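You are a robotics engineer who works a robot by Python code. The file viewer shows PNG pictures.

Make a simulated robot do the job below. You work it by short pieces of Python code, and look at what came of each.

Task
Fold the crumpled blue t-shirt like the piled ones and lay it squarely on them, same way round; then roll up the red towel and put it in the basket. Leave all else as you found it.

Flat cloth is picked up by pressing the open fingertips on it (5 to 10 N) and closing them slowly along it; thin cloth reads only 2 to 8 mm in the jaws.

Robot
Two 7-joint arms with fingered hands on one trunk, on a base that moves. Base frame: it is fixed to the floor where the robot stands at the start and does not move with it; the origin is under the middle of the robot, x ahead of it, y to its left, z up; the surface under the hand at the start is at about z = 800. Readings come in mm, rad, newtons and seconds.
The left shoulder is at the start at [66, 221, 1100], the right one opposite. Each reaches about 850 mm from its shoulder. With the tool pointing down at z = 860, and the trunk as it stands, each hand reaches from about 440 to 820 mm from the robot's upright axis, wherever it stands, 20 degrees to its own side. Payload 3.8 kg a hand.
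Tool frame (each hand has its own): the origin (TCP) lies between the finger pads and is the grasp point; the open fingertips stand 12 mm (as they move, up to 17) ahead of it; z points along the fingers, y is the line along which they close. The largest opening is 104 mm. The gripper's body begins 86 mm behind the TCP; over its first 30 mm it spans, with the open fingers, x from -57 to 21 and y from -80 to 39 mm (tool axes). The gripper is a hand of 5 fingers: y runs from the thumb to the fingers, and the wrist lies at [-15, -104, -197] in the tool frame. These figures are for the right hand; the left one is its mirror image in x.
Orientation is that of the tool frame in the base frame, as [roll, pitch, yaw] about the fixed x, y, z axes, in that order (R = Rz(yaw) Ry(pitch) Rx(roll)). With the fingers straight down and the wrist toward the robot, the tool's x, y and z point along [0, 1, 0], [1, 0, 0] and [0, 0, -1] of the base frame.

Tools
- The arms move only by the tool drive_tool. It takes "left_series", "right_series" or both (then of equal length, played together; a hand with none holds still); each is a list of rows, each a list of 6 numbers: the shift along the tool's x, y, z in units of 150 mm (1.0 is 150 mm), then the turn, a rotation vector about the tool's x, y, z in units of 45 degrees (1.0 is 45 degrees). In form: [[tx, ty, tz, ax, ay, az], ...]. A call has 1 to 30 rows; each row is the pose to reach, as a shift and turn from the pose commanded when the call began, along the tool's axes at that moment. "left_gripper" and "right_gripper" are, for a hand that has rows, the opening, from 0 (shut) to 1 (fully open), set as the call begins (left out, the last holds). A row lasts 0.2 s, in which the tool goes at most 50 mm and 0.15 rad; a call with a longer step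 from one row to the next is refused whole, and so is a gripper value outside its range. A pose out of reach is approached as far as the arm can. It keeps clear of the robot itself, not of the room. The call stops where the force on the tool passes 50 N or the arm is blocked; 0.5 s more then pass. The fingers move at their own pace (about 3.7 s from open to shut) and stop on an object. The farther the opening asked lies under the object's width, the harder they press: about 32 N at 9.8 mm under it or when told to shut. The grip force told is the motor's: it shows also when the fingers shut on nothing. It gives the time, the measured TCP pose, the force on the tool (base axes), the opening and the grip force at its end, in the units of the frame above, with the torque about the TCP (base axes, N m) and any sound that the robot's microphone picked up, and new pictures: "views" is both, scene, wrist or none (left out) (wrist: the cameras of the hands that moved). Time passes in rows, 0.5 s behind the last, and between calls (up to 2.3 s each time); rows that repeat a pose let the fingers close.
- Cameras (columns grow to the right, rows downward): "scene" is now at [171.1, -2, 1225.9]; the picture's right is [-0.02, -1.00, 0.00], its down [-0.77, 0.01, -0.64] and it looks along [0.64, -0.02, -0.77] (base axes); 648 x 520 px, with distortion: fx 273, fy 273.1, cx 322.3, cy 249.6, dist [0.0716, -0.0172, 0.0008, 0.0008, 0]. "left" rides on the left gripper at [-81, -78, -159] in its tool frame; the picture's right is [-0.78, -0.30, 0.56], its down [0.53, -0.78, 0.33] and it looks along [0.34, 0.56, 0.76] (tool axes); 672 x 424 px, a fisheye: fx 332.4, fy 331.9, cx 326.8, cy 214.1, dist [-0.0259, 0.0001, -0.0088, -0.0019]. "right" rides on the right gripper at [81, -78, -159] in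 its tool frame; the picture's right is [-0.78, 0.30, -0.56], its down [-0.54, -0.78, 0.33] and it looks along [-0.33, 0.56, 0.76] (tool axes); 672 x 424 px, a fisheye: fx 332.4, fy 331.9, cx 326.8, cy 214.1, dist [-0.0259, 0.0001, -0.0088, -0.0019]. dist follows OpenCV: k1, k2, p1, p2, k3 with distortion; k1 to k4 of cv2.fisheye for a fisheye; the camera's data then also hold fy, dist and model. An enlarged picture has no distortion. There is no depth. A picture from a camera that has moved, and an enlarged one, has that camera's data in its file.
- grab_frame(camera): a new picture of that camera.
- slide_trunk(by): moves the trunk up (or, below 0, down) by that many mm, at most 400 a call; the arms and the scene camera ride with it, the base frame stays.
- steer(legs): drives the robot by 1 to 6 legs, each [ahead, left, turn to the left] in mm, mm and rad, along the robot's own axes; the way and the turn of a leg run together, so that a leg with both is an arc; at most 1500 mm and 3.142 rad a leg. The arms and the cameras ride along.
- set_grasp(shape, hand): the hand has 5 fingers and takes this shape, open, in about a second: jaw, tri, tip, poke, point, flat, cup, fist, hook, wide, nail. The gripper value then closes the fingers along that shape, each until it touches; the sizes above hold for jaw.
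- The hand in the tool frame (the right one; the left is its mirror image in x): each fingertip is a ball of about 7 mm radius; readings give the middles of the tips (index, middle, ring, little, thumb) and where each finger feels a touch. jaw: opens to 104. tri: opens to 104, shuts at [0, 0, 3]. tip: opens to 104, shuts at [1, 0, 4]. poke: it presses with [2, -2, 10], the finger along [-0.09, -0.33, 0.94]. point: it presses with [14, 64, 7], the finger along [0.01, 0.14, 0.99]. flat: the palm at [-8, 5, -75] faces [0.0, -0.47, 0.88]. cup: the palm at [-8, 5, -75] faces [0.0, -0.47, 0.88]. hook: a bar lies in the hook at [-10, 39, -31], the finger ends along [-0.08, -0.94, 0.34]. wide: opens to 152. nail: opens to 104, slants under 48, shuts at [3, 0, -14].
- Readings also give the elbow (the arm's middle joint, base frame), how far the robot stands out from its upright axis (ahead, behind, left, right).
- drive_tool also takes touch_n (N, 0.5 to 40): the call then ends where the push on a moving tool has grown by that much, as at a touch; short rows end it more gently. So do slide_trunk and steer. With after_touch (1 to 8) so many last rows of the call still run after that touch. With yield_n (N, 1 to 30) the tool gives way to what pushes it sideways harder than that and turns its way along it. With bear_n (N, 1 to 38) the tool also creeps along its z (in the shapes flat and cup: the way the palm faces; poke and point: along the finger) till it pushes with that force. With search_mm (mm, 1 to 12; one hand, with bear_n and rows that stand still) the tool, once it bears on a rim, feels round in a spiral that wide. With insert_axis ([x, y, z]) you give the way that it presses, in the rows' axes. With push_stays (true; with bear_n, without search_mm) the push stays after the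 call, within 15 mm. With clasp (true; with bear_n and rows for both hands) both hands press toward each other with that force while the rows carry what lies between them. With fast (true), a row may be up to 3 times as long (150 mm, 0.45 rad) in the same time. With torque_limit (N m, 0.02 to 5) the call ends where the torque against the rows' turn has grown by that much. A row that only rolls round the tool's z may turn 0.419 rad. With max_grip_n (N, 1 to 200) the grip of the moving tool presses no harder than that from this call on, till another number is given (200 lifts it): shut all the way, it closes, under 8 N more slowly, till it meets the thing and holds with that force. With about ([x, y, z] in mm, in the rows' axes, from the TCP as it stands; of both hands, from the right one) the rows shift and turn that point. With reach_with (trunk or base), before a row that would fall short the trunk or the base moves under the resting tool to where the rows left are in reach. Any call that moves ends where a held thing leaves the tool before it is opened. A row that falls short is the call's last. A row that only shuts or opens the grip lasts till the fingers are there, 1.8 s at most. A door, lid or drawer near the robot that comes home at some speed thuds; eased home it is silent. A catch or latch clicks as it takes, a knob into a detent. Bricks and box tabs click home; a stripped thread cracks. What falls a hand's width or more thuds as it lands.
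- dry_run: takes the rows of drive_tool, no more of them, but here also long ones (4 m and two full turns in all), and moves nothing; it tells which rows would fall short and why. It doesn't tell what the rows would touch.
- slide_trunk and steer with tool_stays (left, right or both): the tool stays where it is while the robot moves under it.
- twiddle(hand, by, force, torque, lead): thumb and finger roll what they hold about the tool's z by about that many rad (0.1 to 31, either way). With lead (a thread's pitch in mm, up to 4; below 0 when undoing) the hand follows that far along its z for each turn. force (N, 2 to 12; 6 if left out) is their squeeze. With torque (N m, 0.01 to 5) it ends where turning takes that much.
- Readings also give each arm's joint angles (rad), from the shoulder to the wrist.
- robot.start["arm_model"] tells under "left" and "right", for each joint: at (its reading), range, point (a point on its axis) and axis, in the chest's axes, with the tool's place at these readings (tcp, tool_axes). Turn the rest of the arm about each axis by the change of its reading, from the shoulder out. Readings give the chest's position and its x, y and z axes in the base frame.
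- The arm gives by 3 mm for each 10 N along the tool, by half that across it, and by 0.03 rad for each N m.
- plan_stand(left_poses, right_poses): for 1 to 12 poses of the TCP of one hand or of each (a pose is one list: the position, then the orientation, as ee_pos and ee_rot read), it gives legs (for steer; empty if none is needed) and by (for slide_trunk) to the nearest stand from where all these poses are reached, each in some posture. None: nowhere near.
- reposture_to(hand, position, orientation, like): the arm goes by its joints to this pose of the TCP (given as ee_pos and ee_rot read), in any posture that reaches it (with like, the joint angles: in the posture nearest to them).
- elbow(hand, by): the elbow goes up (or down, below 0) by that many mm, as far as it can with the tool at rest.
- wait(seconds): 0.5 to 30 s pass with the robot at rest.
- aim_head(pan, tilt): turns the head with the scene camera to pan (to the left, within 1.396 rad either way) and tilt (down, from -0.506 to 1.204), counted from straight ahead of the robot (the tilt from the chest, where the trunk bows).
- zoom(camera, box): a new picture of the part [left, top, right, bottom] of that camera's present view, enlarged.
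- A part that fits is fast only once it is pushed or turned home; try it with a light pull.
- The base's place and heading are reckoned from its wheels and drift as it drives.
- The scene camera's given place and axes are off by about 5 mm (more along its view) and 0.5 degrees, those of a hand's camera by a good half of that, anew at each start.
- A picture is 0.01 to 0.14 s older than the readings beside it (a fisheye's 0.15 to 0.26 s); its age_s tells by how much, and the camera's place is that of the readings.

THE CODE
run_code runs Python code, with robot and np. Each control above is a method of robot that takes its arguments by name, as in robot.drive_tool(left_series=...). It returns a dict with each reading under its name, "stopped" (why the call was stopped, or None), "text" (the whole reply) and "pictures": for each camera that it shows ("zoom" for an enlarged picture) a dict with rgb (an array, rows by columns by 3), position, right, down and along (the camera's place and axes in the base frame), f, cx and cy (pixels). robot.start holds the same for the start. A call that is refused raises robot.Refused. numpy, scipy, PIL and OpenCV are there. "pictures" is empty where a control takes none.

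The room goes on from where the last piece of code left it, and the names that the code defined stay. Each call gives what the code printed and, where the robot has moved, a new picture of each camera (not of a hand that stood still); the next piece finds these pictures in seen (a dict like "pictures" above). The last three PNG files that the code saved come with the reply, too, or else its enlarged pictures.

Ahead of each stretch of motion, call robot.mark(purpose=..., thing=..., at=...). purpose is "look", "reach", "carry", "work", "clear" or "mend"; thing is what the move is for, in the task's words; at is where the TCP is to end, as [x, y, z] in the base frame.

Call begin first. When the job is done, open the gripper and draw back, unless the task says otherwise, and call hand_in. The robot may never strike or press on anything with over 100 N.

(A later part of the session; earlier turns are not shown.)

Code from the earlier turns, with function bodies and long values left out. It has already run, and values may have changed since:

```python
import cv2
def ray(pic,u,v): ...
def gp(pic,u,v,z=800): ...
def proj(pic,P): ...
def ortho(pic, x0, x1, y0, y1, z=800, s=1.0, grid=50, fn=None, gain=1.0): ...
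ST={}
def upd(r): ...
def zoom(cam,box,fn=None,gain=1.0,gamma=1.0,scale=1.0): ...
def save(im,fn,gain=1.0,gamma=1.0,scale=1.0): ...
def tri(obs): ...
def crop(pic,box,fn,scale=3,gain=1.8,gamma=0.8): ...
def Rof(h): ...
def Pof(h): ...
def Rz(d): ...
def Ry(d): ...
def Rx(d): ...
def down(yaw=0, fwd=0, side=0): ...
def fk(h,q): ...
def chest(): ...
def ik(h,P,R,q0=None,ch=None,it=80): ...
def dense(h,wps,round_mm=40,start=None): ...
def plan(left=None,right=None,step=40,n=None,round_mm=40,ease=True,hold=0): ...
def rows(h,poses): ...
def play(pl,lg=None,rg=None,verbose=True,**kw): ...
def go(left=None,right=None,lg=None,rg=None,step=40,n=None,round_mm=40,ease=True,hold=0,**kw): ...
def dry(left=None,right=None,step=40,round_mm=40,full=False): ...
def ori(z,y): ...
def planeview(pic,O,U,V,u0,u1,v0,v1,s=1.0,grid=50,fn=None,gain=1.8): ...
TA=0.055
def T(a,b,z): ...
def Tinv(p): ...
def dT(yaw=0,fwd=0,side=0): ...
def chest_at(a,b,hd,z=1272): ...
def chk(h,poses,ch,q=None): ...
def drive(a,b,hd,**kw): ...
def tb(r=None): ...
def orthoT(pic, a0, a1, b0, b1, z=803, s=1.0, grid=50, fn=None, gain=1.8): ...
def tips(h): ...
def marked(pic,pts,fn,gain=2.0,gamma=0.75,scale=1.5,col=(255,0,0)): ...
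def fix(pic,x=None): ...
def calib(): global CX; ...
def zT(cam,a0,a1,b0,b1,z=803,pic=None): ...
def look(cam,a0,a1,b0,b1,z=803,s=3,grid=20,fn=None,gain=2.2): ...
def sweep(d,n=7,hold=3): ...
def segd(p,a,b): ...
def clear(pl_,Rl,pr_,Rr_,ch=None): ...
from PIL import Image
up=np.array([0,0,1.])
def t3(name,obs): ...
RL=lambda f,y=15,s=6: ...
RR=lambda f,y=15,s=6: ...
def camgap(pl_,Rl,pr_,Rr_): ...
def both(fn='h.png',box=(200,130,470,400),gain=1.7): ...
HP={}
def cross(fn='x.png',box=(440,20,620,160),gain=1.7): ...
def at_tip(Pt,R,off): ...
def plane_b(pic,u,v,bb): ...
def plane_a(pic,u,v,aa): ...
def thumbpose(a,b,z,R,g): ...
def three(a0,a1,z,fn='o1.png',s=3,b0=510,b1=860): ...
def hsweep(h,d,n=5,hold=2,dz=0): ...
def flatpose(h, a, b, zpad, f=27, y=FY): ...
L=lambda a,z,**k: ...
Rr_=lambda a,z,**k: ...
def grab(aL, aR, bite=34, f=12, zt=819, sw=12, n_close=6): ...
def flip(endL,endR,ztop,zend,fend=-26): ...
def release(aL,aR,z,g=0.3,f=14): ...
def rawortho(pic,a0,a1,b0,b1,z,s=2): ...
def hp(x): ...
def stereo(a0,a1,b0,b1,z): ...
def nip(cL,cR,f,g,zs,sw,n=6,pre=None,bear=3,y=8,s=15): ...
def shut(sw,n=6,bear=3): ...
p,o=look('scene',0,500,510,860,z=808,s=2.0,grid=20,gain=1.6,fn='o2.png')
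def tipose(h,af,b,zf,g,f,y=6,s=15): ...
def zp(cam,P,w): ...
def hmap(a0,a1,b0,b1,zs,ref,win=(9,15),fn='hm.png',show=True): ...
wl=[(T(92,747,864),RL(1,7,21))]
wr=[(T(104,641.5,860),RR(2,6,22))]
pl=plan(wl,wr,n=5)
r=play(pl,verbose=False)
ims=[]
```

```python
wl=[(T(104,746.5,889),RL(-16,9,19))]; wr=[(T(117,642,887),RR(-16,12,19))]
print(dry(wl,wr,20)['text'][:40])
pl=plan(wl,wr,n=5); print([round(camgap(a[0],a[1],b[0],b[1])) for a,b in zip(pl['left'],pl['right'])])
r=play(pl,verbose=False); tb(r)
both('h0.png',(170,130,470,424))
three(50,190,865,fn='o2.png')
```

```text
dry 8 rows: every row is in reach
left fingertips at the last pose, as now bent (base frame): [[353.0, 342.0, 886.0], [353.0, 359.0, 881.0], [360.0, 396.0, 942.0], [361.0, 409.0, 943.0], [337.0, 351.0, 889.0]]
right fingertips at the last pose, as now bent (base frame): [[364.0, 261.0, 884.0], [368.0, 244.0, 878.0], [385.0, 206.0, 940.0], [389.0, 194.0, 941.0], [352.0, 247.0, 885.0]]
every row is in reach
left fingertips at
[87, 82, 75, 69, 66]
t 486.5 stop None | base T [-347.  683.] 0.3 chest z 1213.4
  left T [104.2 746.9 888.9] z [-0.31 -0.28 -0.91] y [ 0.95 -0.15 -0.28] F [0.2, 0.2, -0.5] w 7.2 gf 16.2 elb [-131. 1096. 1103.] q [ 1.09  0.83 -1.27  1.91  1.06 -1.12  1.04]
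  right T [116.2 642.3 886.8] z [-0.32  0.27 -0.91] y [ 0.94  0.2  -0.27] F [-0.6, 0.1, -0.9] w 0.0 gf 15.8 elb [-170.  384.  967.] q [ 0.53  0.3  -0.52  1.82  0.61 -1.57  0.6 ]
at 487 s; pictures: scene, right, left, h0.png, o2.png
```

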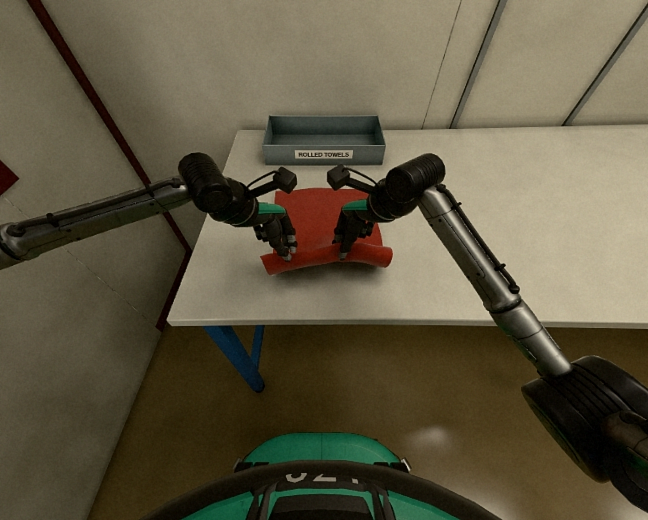

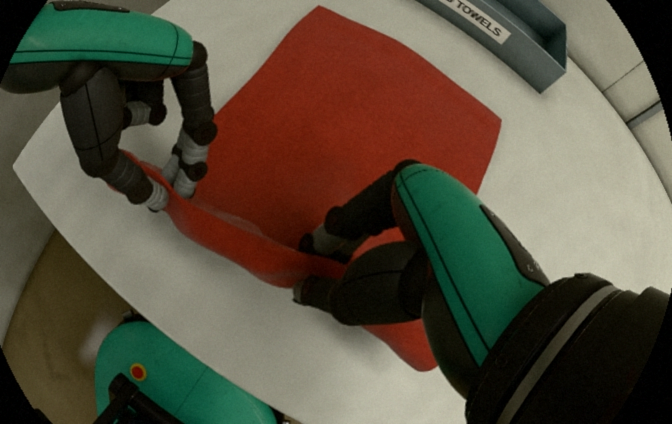

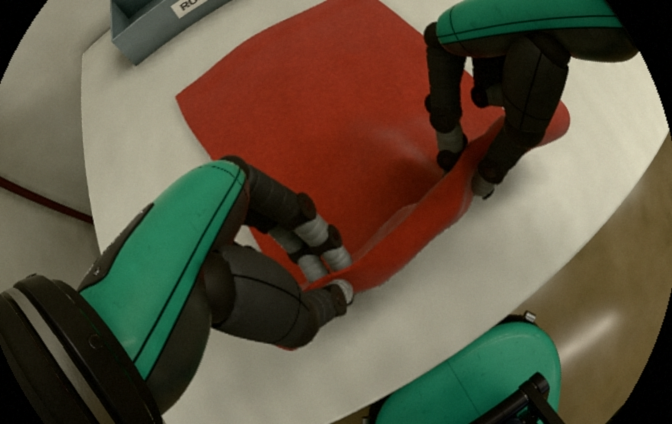

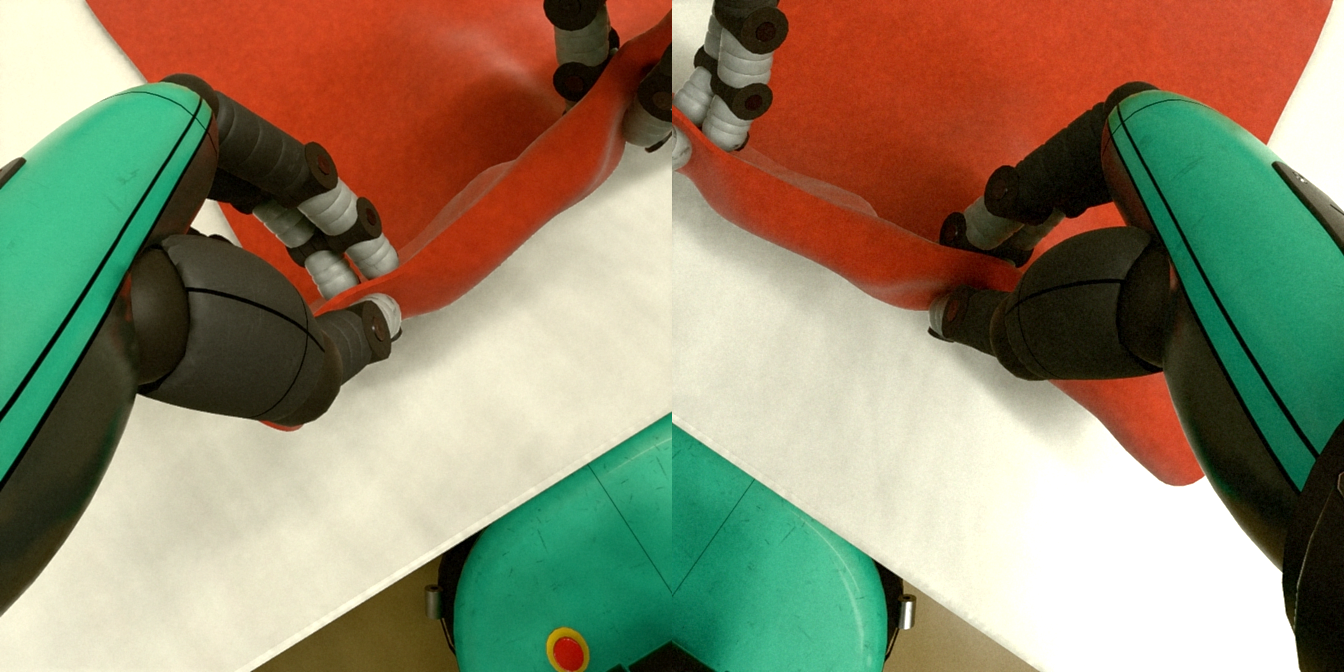

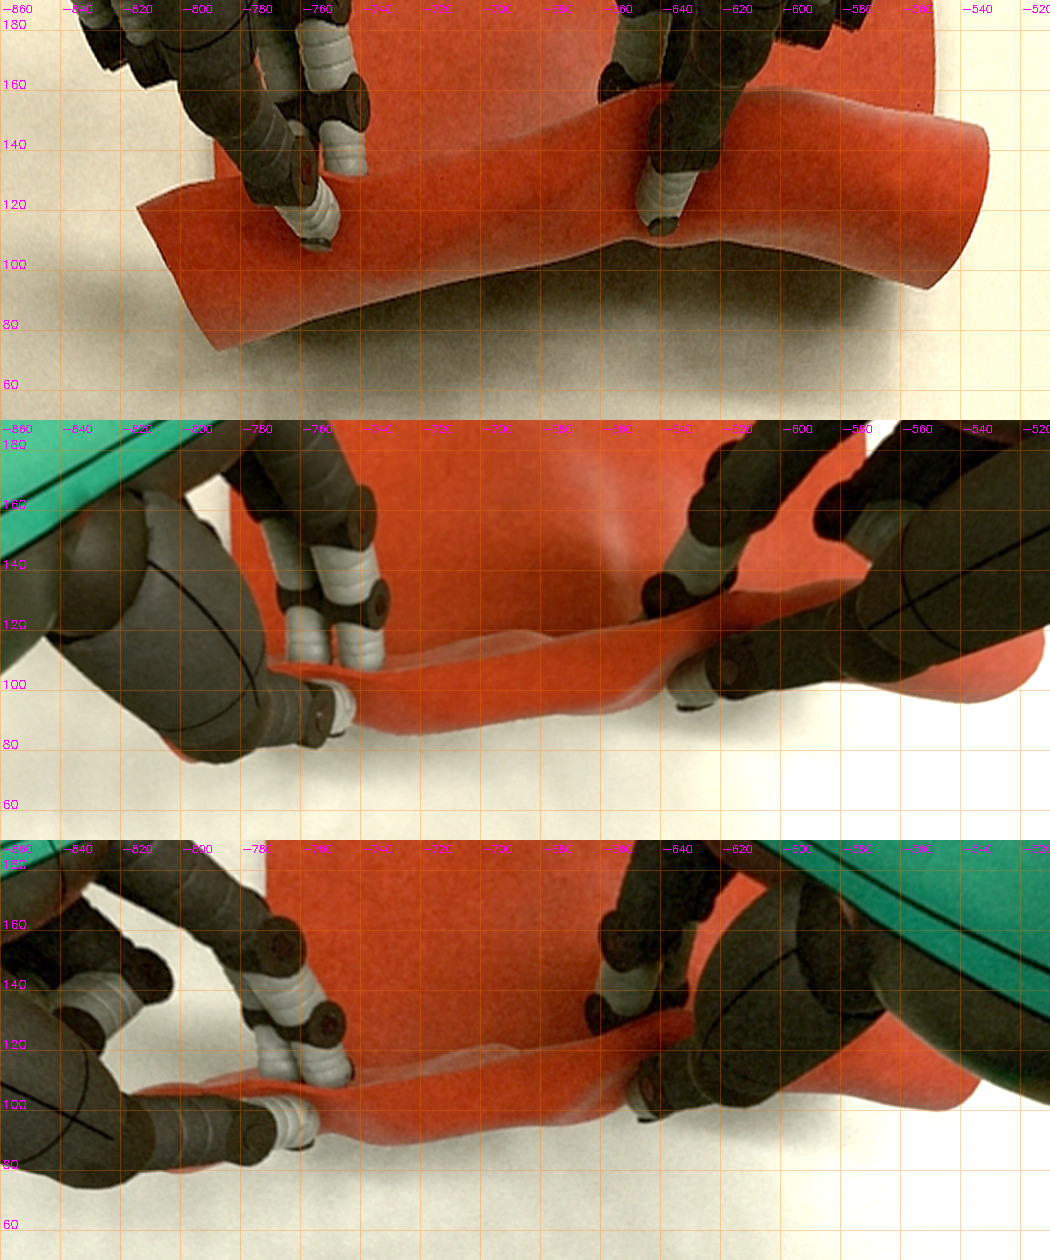

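```python
for f in(-20,-30,-40):
    for yl,sl,yr,sr in[(0,21,0,21),(0,24,0,18),(0,24,-5,18),(-5,24,-5,18),(0,22,-8,18),(0,20,0,20)]:
        Rl,Rr=RL(f,yl,sl),RR(f,yr,sr)
        xr=Rz(-np.degrees(TA))@Rr[:,0]; xl=Rz(-np.degrees(TA))@Rl[:,0]
        print(f,yl,sl,yr,sr,round(camgap(T(85,747,850),Rl,T(97,642,845),Rr)),'right end dir',(-xr).round(2),'left end dir',xl.round(2))
print((-(Rz(-np.degrees(TA))@Rof('right')[:,0])).round(2),(Rz(-np.degrees(TA))@Rof('left')[:,0]).round(2))
```

```text
-20 0 21 0 21 69 right end dir [-0.12 -0.93 -0.34] left end dir [-0.12  0.93 -0.34]
-20 0 24 0 18 69 right end dir [-0.11 -0.95 -0.29] left end dir [-0.14  0.91 -0.38]
-20 0 24 -5 18 69 right end dir [-0.19 -0.94 -0.29] left end dir [-0.14  0.91 -0.38]
-20 -5 24 -5 18 67 right end dir [-0.19 -0.94 -0.29] left end dir [-0.22  0.9  -0.38]
-20 0 22 -8 18 62 right end dir [-0.24 -0.93 -0.29] left end dir [-0.13  0.93 -0.35]
-20 0 20 0 20 63 right end dir [-0.12 -0.94 -0.32] left end dir [-0.12  0.94 -0.32]
-30 0 21 0 21 69 right end dir [-0.18 -0.93 -0.31] left end dir [-0.18  0.93 -0.31]
-30 0 24 0 18 69 right end dir [-0.15 -0.95 -0.27] left end dir [-0.2   0.91 -0.35]
-30 0 24 -5 18 71 right end dir [-0.24 -0.93 -0.27] left end dir [-0.2   0.91 -0.35]
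-30 -5 24 -5 18 73 right end dir [-0.24 -0.93 -0.27] left end dir [-0.28  0.89 -0.35]
-30 0 22 -8 18 67 right end dir [-0.29 -0.92 -0.27] left end dir [-0.19  0.93 -0.32]
-30 0 20 0 20 63 right end dir [-0.17 -0.94 -0.3 ] left end dir [-0.17  0.94 -0.3 ]
-40 0 21 0 21 69 right end dir [-0.23 -0.93 -0.27] left end dir [-0.23  0.93 -0.27]
-40 0 24 0 18 69 right end dir [-0.2  -0.95 -0.24] left end dir [-0.26  0.91 -0.31]
-40 0 24 -5 18 74 right end dir [-0.28 -0.93 -0.24] left end dir [-0.26  0.91 -0.31]
-40 -5 24 -5 18 79 right end dir [-0.28 -0.93 -0.24] left end dir [-0.34  0.89 -0.31]
-40 0 22 -8 18 71 right end dir [-0.33 -0.91 -0.24] left end dir [-0.24  0.93 -0.29]
-40 0 20 0 20 63 right end dir [-0.22 -0.94 -0.26] left end dir [-0.22  0.94 -0.26]
[ 0.11 -0.94 -0.32] [ 0.06  0.95 -0.31]
at 487 s; pictures: none, as the robot has not moved
```

```python
wl=[(T(90,746.5,876),RL(-21,7,22)),(T(80,746.5,856),RL(-27,5,24))]; wr=[(T(103,642,874),RR(-21,5,19)),(T(94,642,851),RR(-27,-1,19))]
d=dry(wl,wr,20); print(d['text'][:300])
pl=plan(wl,wr,n=6,round_mm=6); G=[round(camgap(a[0],a[1],b[0],b[1])) for a,b in zip(pl['left'],pl['right'])]; print(G)
if d['text'].startswith('every') and min(G)>=64:
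    r=play(pl,verbose=False); tb(r)
    both('h0.png',(170,130,470,424))
    three(40,180,835,fn='o2.png')
```

```text
dry 8 rows: every row is in reach
left fingertips at the last pose, as now bent (base frame): [[328.0, 341.0, 853.0], [326.0, 357.0, 846.0], [341.0, 399.0, 903.0], [341.0, 412.0, 903.0], [312.0, 348.0, 859.0]]
right fingertips at the last pose, as now bent (base frame): [[345.0, 259.0, 848.0], [344.0, 242.0, 842.0], [363.0, 201.0, 901.0], [364.0, 188.0, 902.0], [330.0, 248.0, 851.0]]
every row is in reach
left fingertips at the last pose, as now bent (base frame): [[328.0, 341.0, 853.0], [326.0, 357.0, 846.0], [341.0, 399.0, 903.0], [341.0, 412.0, 903.0], [312.0, 348.0, 859.0]]
right fingertips at the last pose, as now bent (base frame): [[345.0, 259.0, 848.0], [344.0, 242.0, 84
[67, 67, 68, 69, 70, 71]
t 488.4 stop None | base T [-347.  683.] 0.3 chest z 1213.9
  left T [ 80.1 746.3 856.2] z [-0.45 -0.37 -0.81] y [ 0.89 -0.07 -0.45] F [0.9, -0.7, 0.0] w 6.8 gf 16.3 elb [-135. 1093. 1092.] q [ 1.04  0.82 -1.28  1.83  1.19 -1.12  1.09]
  right T [ 94.1 641.8 850.9] z [-0.43  0.33 -0.84] y [ 0.89 -0.01 -0.46] F [-0.7, 0.9, -0.3] w 0.0 gf 15.9 elb [-181.  398.  957.] q [ 0.48  0.26 -0.52  1.76  0.55 -1.66  0.82]
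at 488 s; pictures: scene, right, left, h0.png, o2.png
```

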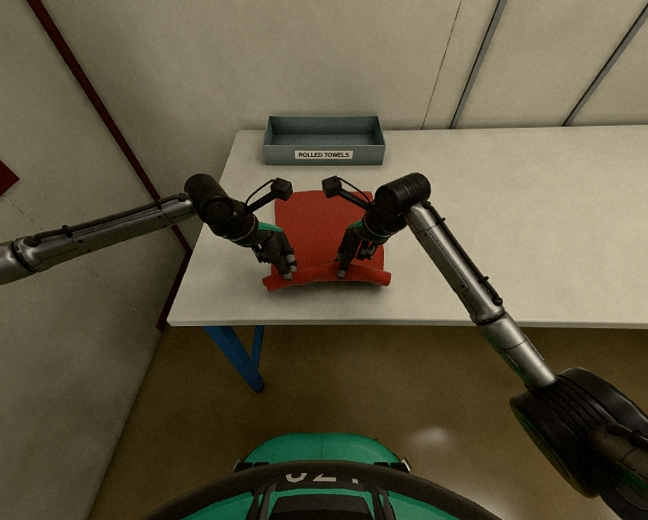

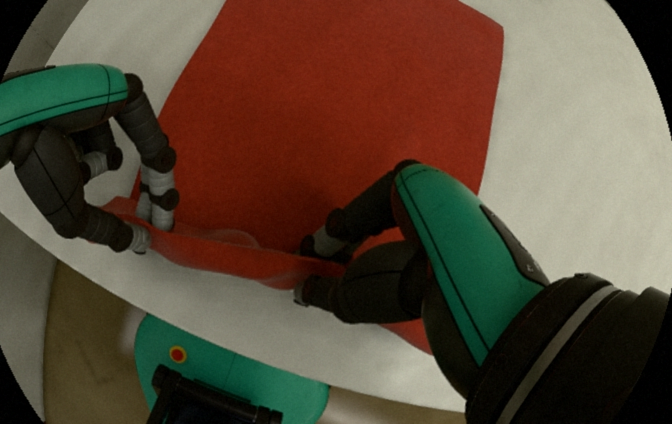

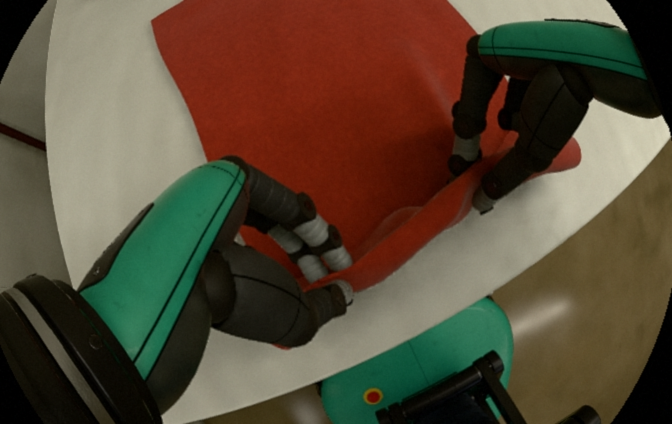

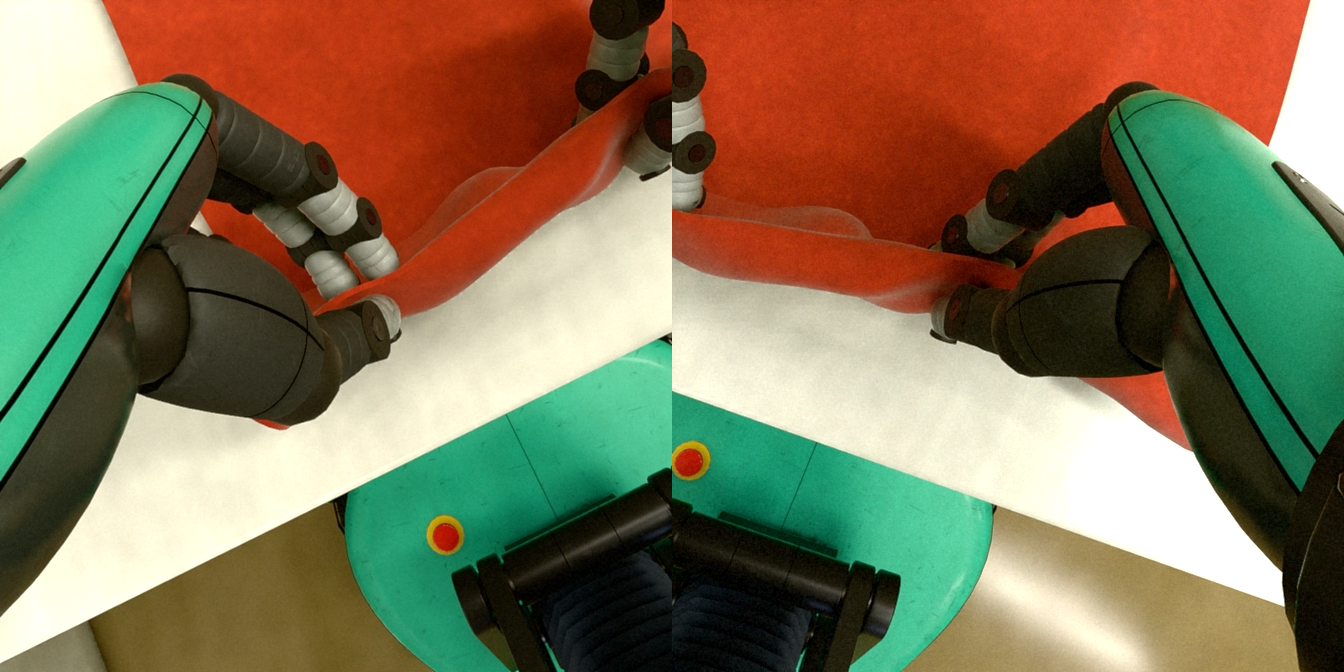

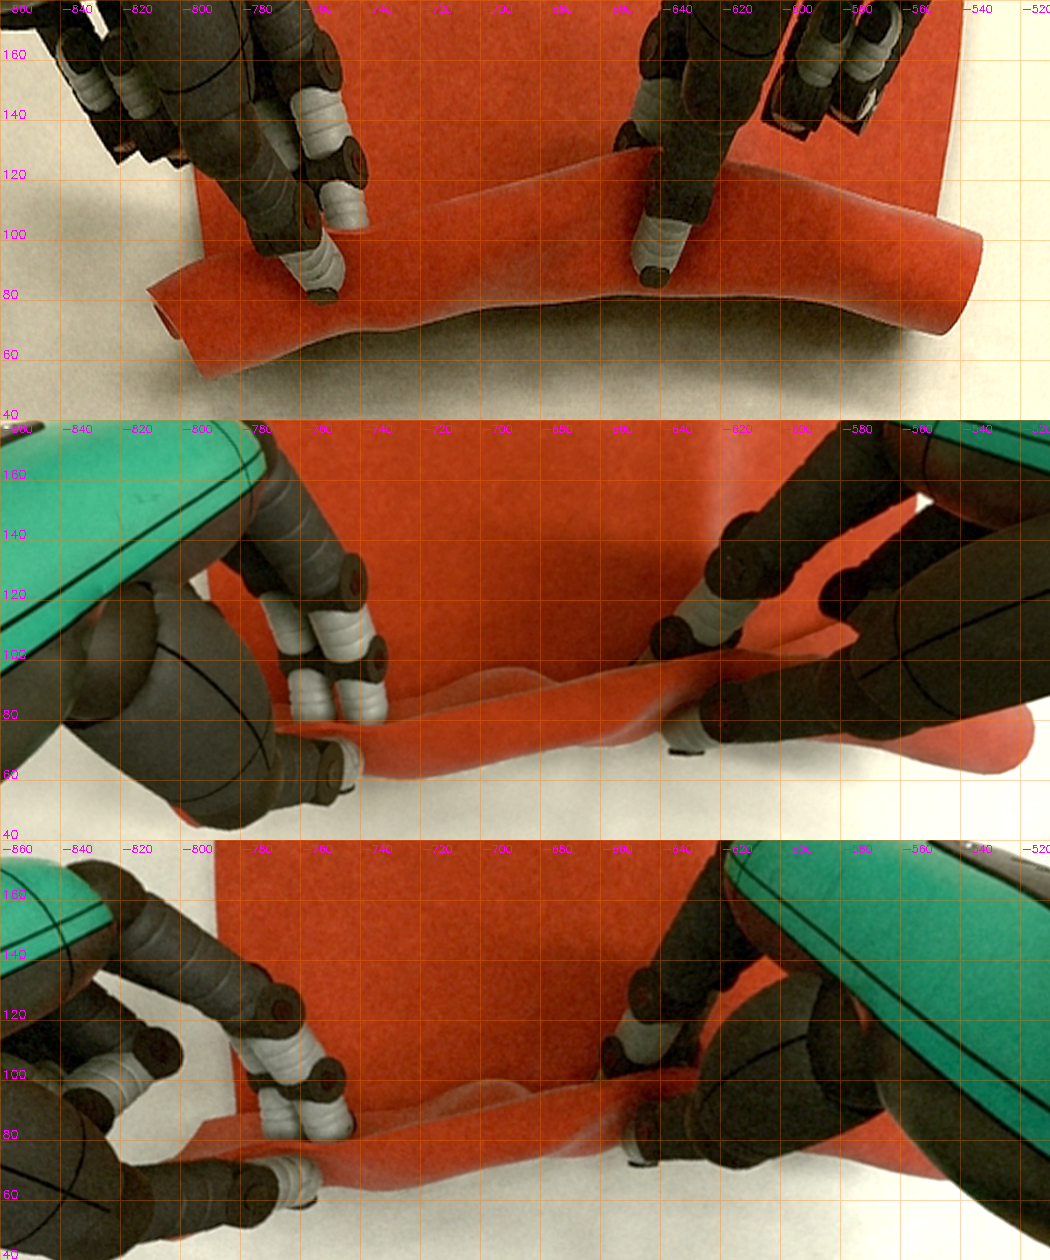

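```python
ims=[]
for cam,box in(('left',(470,80,590,200)),('right',(60,170,180,290))):
    p=zoom(cam,list(box)); ims.append(cv2.resize(np.clip(p['rgb']*1.9,0,255).astype(np.uint8),(650,650))); HP['e%d'%len(ims)]=p
Image.fromarray(np.hstack(ims[::-1])).save('x.png')
p,o=look('scene',340,470,510,860,z=803,s=3,grid=20,gain=1.6); o.save('o2.png')
```

```text
Traceback (most recent call last):
  File "code169", line 5, in <module>
    p,o=look('scene',340,470,510,860,z=803,s=3,grid=20,gain=1.6); o.save('o2.png')
                                                                  ^^^^^^
AttributeError: 'numpy.ndarray' object has no attribute 'save'. Did you mean: 'ravel'?
at 488 s; pictures: x.png
```

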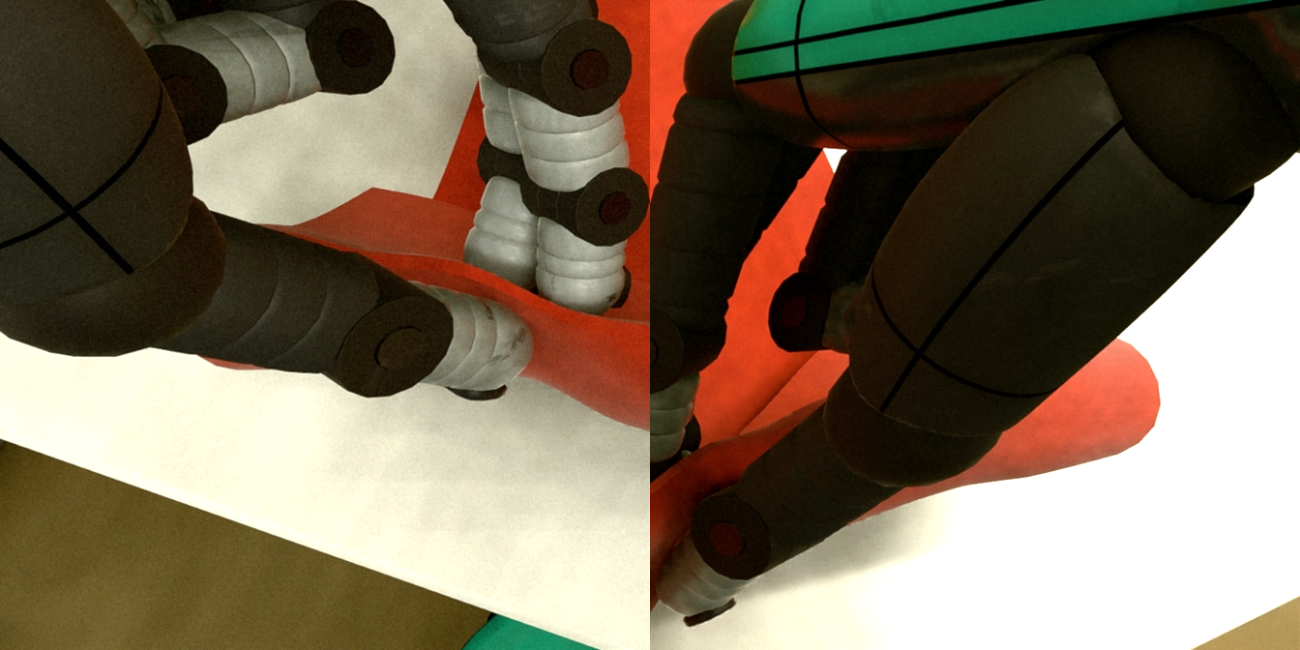

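```python
os_=[]
for cam in('scene','left','right'):
    p,o=look(cam,370,460,510,860,z=803,s=3,grid=20,gain=1.6); os_.append(np.array(o))
Image.fromarray(np.vstack(os_)).save('o2.png')
for a in (100,115,130,150,180):
    print(a,[ (lambda q:(q[0],round((q[2]-6)*1.75),q[1]))(stereo(a,a+14,b,b+24,803)) for b in(660,685,710)])
```

```text
100 [(0.64, 7, 2.0), (0.92, 3, 2.0), (0.83, 33, -5.5)]
115 [(0.8, 6, 1.5), (0.97, 2, 2.0), (0.59, 28, -12.5)]
130 [(0.91, 5, 1.5), (0.95, 2, 1.0), (0.52, 1, 1.5)]
150 [(0.92, 4, 1.0), (0.96, 2, 1.0), (0.97, 1, 0.5)]
180 [(0.96, 4, 0.0), (0.95, 2, 0.0), (0.96, 1, 0.0)]
at 488 s; pictures: o2.png
```

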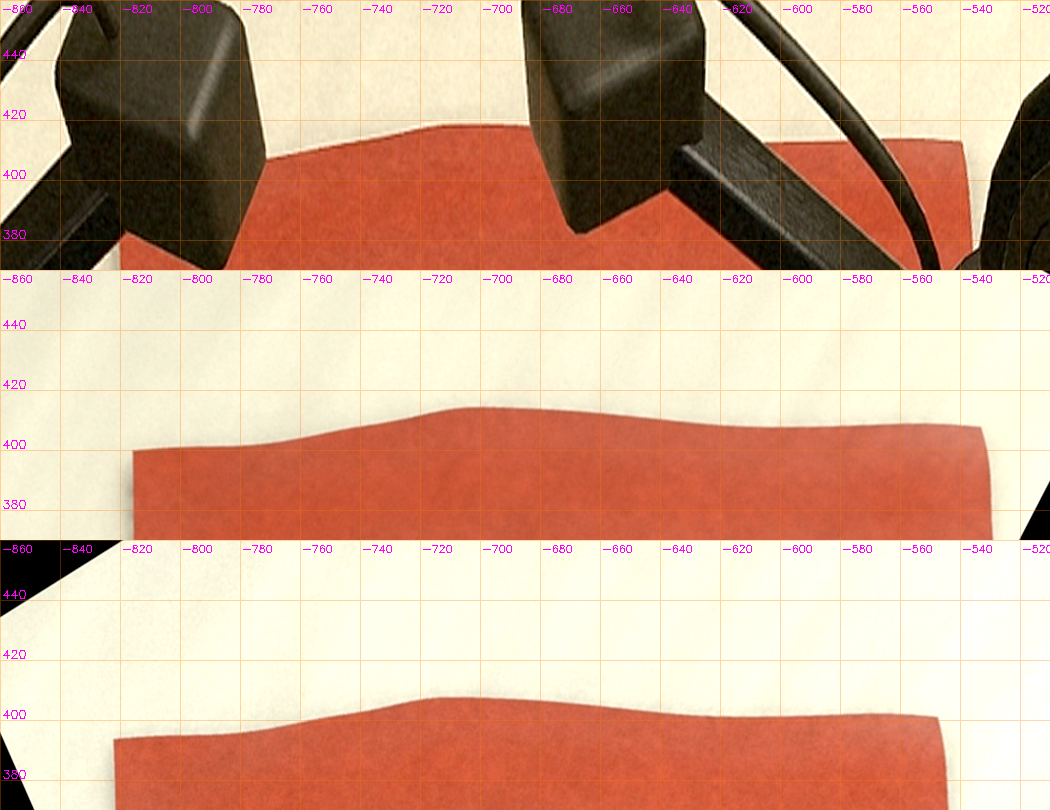

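```python
CP={c:Tinv(HP['o'+c]['position']) for c in('scene','left','right')}; print(CP)
def otri(obs,z):
    A=np.zeros((3,3)); b=np.zeros(3); L=[]
    for c,a_,b_ in obs:
        off={'left':np.array([2,6,0]),'right':np.zeros(3),'scene':np.array([-3,-2,0])}[c]
        p=Tinv(HP['o'+c]['position'])+off; d=np.array([a_,b_,z])+off-p; d/=np.linalg.norm(d); M=np.eye(3)-np.outer(d,d); A+=M; b+=M@p; L.append((M,p))
    X=np.linalg.solve(A,b); return X.round(1),[round(np.linalg.norm(M@(X-p)),1) for M,p in L]
print('left corner',otri([('scene',66,799),('right',86,792)],835))
print('ridge at L pinch',otri([('scene',103,745),('left',77,745)],835))
print('ridge mid',otri([('scene',117,690),('left',88,684)],835),otri([('scene',117,690),('right',93,696)],835))
print('ridge at R pinch',otri([('scene',130,645),('left',100,630)],835),otri([('scene',130,645),('right',103,640)],835))
for h in('left','right'): print(h,[Tinv(t).round(1) for t in tips(h)[[0,1,4]]])
ims=[]
for cam,box in(('left',(330,160,490,300)),('right',(160,190,330,310))):
    p=zoom(cam,list(box)); ims.append(np.clip(p['rgb']*2.0,0,255).astype(np.uint8))
Image.fromarray(np.hstack(ims)).save('x.png')
```

```text
{'scene': array([-232.31400867,  677.45675838, 1330.27943122]), 'left': array([  89.68324958,  735.78249826, 1049.4       ]), 'right': array([ 106.91887761,  666.83075335, 1044.1       ])}
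left corner (array([ 82.2, 806.5, 806.1]), [np.float64(2.6), np.float64(2.6)])
ridge at L pinch (array([ 81.3, 744.6, 861.9]), [np.float64(5.3), np.float64(5.3)])
ridge mid (array([ 91.9, 691.9, 862.8]), [np.float64(5.0), np.float64(5.0)]) (array([ 94.6, 689.6, 863.4]), [np.float64(2.4), np.float64(2.4)])
ridge at R pinch (array([102.2, 647.7, 865.3]), [np.float64(3.4), np.float64(3.4)]) (array([103.6, 644.6, 867.2]), [np.float64(0.5), np.float64(0.5)])
left [array([ 86.7, 737.1, 852. ]), array([ 86. , 754. , 847.5]), array([ 71.3, 745.4, 859. ])]
right [array([ 98. , 654.2, 847.9]), array([ 96.2, 637.2, 841.4]), array([ 82.6, 643.7, 851. ])]
at 488 s; pictures: x.png
```

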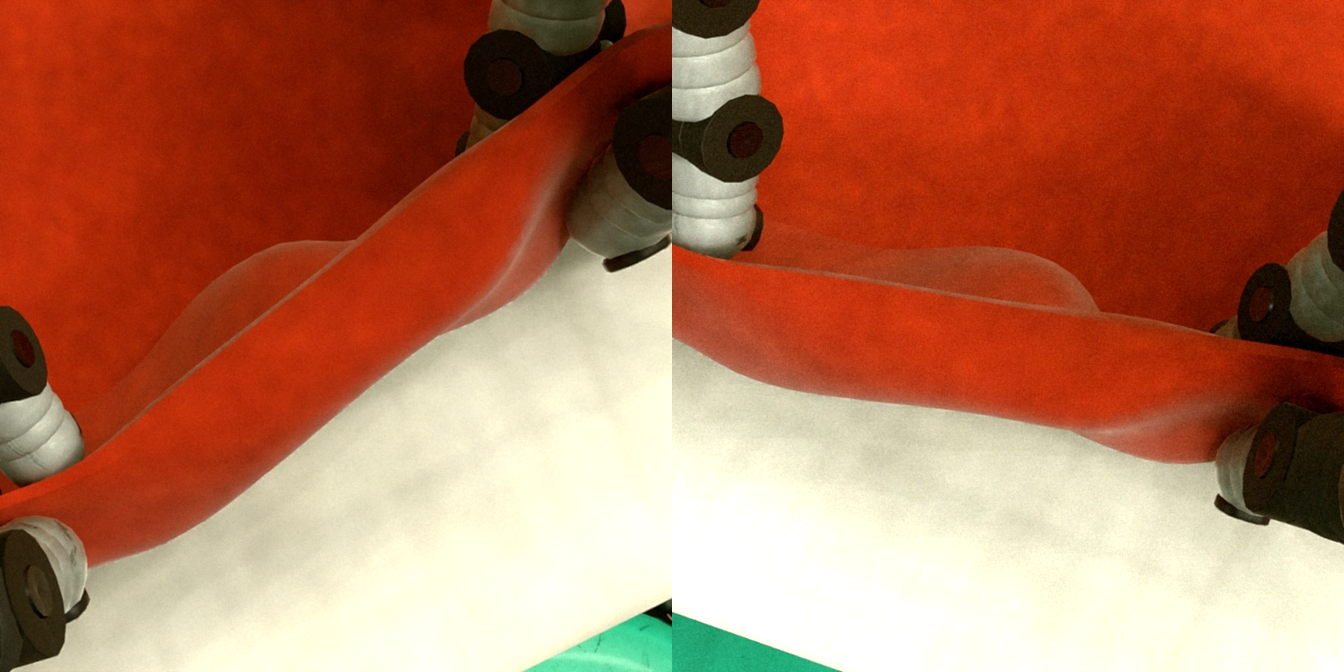

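```python
robot.mark(purpose='mend',thing='red towel',at=T(80,578,842).tolist())
wl=[(T(74,746.3,848),RL(-12,6,23)),(T(68,746,838),RL(2,6,22))]; wr=[(T(86,642,838),RR(-10,2,20)),(T(76,642,824),RR(8,5,21))]
d=dry(wl,wr,20); print(d['text'][:30])
pl=plan(wl,wr,n=7,round_mm=6); G=[round(camgap(a[0],a[1],b[0],b[1])) for a,b in zip(pl['left'],pl['right'])]; print(G)
if d['text'].startswith('every') and min(G)>=66:
    r=play(pl,verbose=False); tb(r)
    p0,R0_=Pof('right'),Rof('right')
    wr=[(T(78,640,846),RR(7,5,20)),(T(82,605,850),RR(6,5,13)),(T(82,578,842),RR(6,4,7))]
    pl=plan(None,wr,n=8,round_mm=10); pl['right']=[(p0+up*k,R0_) for k in(0.5,1.5,3)]+pl['right']
    print([round(camgap(Pof('left'),Rof('left'),b[0],b[1])) for b in pl['right']])
    r=play(pl,rg=0.42,verbose=False); tb(r)
    both('h0.png',(170,130,470,424))
    three(20,160,810,fn='o2.png')
```

```text
dry 13 rows: every row is in reach
left fingertips at the last pose, as now bent (base frame): [[316.0, 340.0, 838.0], [318.0, 356.0, 833.0], [304.0, 397.0, 889.0], [305.0, 410.0, 889.0], [300.0, 348.0, 836.0]]
right fingertips at the last pose, as now bent (base frame): [[326.0, 257.0, 824.0], [330.0, 242.0, 818.0], [317.0, 197.0, 875.0], [319.0, 184.0, 876.0], [314.0, 245.0, 818.0]]
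every row is in reach
left fin
[72, 73, 76, 80, 85, 89, 91]
t 490.4 stop None | base T [-347.  683.] 0.3 chest z 1213.4
  left T [ 67.4 745.8 838. ] z [-0.01 -0.37 -0.93] y [ 0.99 -0.11  0.03] F [0.1, 0.5, -0.1] w 6.8 gf 16.2 elb [-189. 1126. 1079.] q [ 0.82  0.98 -1.33  2.13  0.4  -0.83  1.41]
  right T [ 75.9 641.8 824.1] z [ 0.1   0.37 -0.92] y [0.99 0.08 0.14] F [-0.1, -0.4, -0.3] w 0.0 gf 15.9 elb [-296.  337.  943.] q [ 0.06  0.48 -0.58  2.09  0.16 -0.96  0.8 ]
[91, 91, 91, 89, 87, 90, 95, 99, 103, 106, 107]
t 493.9 stop None | base T [-347.  683.] 0.3 chest z 1213.4
  left T [ 67.5 745.8 837.7] z [-0.01 -0.37 -0.93] y [ 0.99 -0.11  0.03] F [0.2, 0.6, -0.1] w 6.1 gf 15.9 elb [-189. 1126. 1079.] q [ 0.82  0.98 -1.33  2.13  0.4  -0.83  1.41]
  right T [ 81.5 578.  841.5] z [ 0.09  0.13 -0.99] y [0.99 0.07 0.1 ] F [-0.5, 0.3, 0.0] w 43.3 gf 0.1 elb [-279.  317.  955.] q [ 0.13  0.55 -0.56  2.17  0.11 -1.22  0.76]
at 494 s; pictures: scene, right, left, h0.png, o2.png
```

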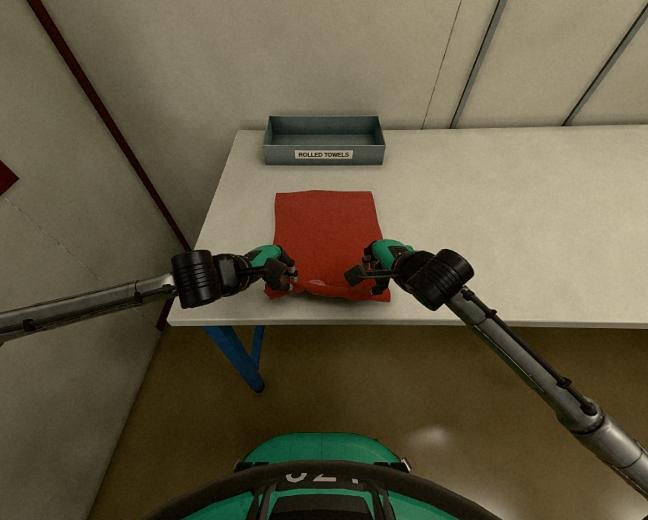

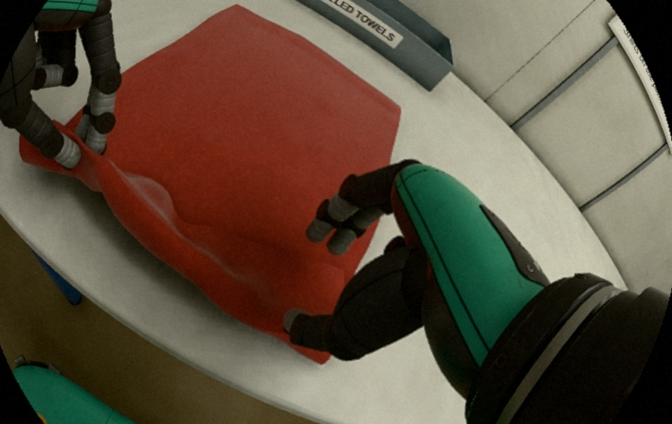

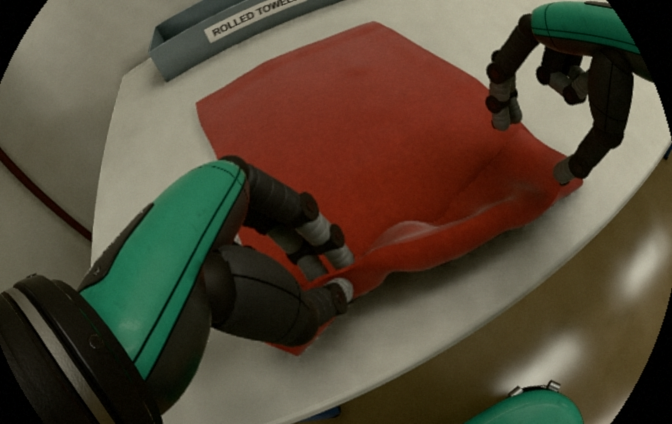

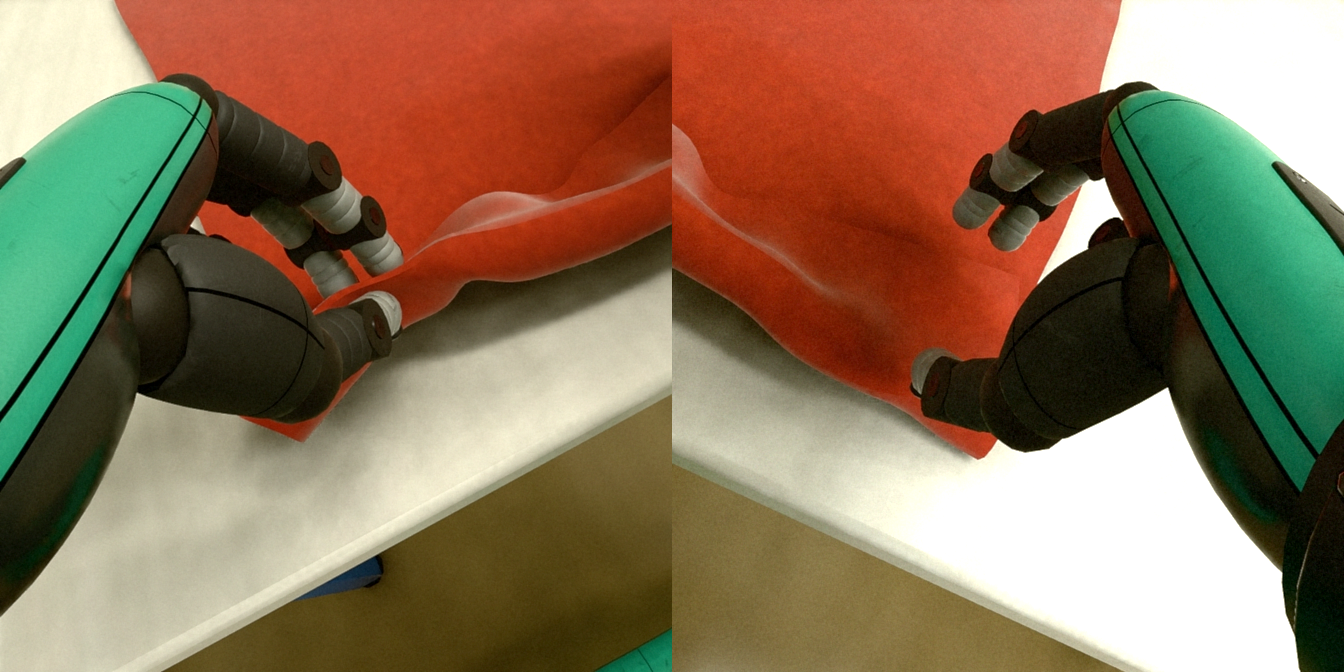

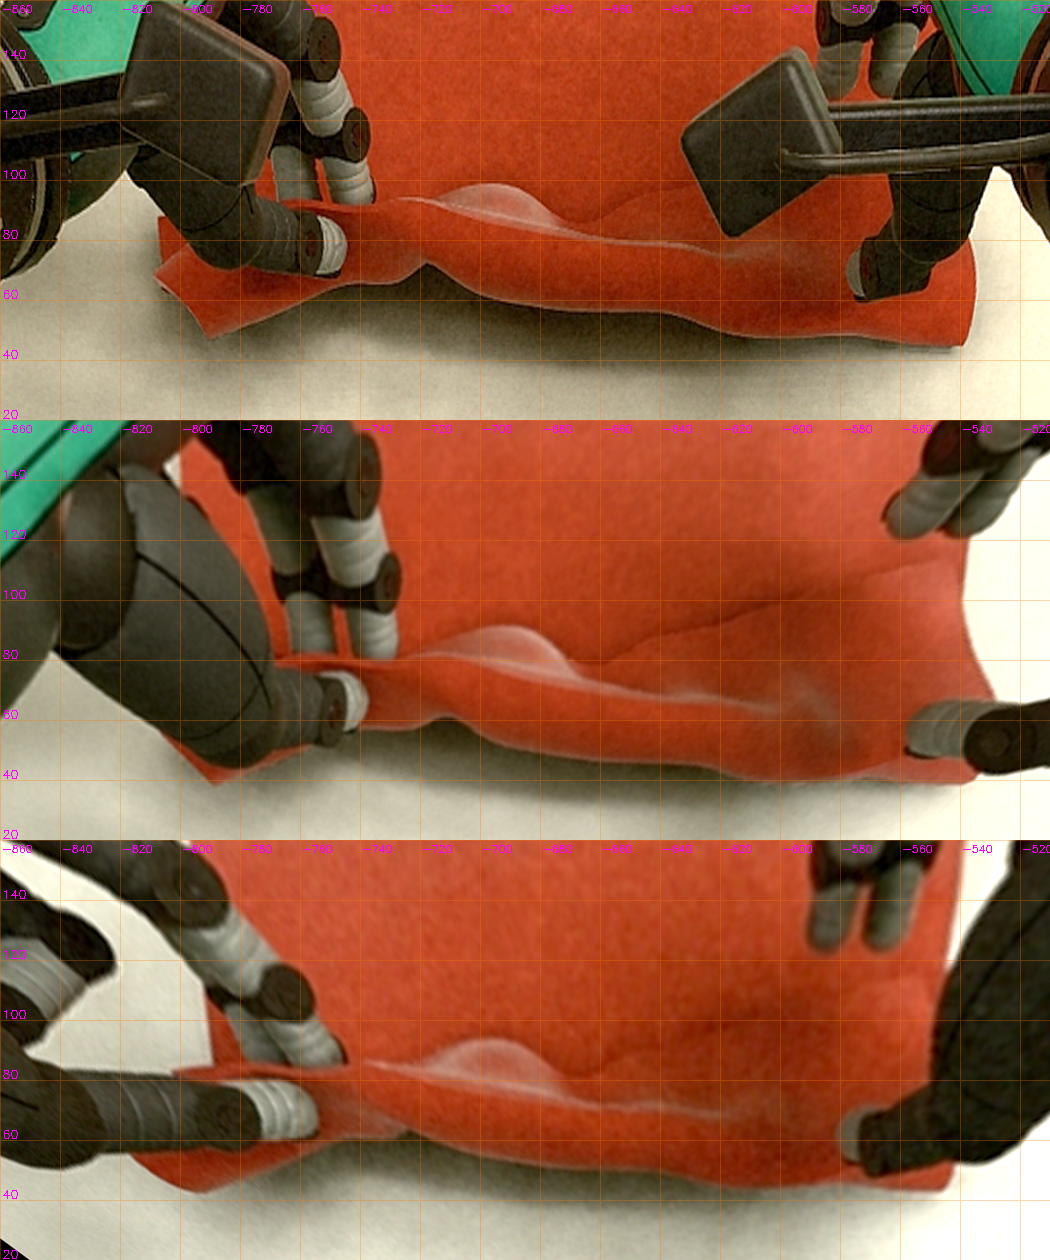

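```python
ims=[]
for cam,box in(('left',(360,130,540,290)),('right',(100,150,290,320))):
    p=zoom(cam,list(box)); im=p['rgb'].astype(float); g=im[...,0]; 
    ims.append(np.clip((im*2.0),0,255).astype(np.uint8))
p=zoom('scene',[295,268,355,305]); s=np.clip(p['rgb']*1.9,0,255).astype(np.uint8); s=cv2.resize(s,(1344,int(1344*s.shape[0]/s.shape[1])))
Image.fromarray(np.hstack(ims)).save('x.png'); Image.fromarray(s).save('s.png')
```

```text
at 494 s; pictures: x.png, s.png
```

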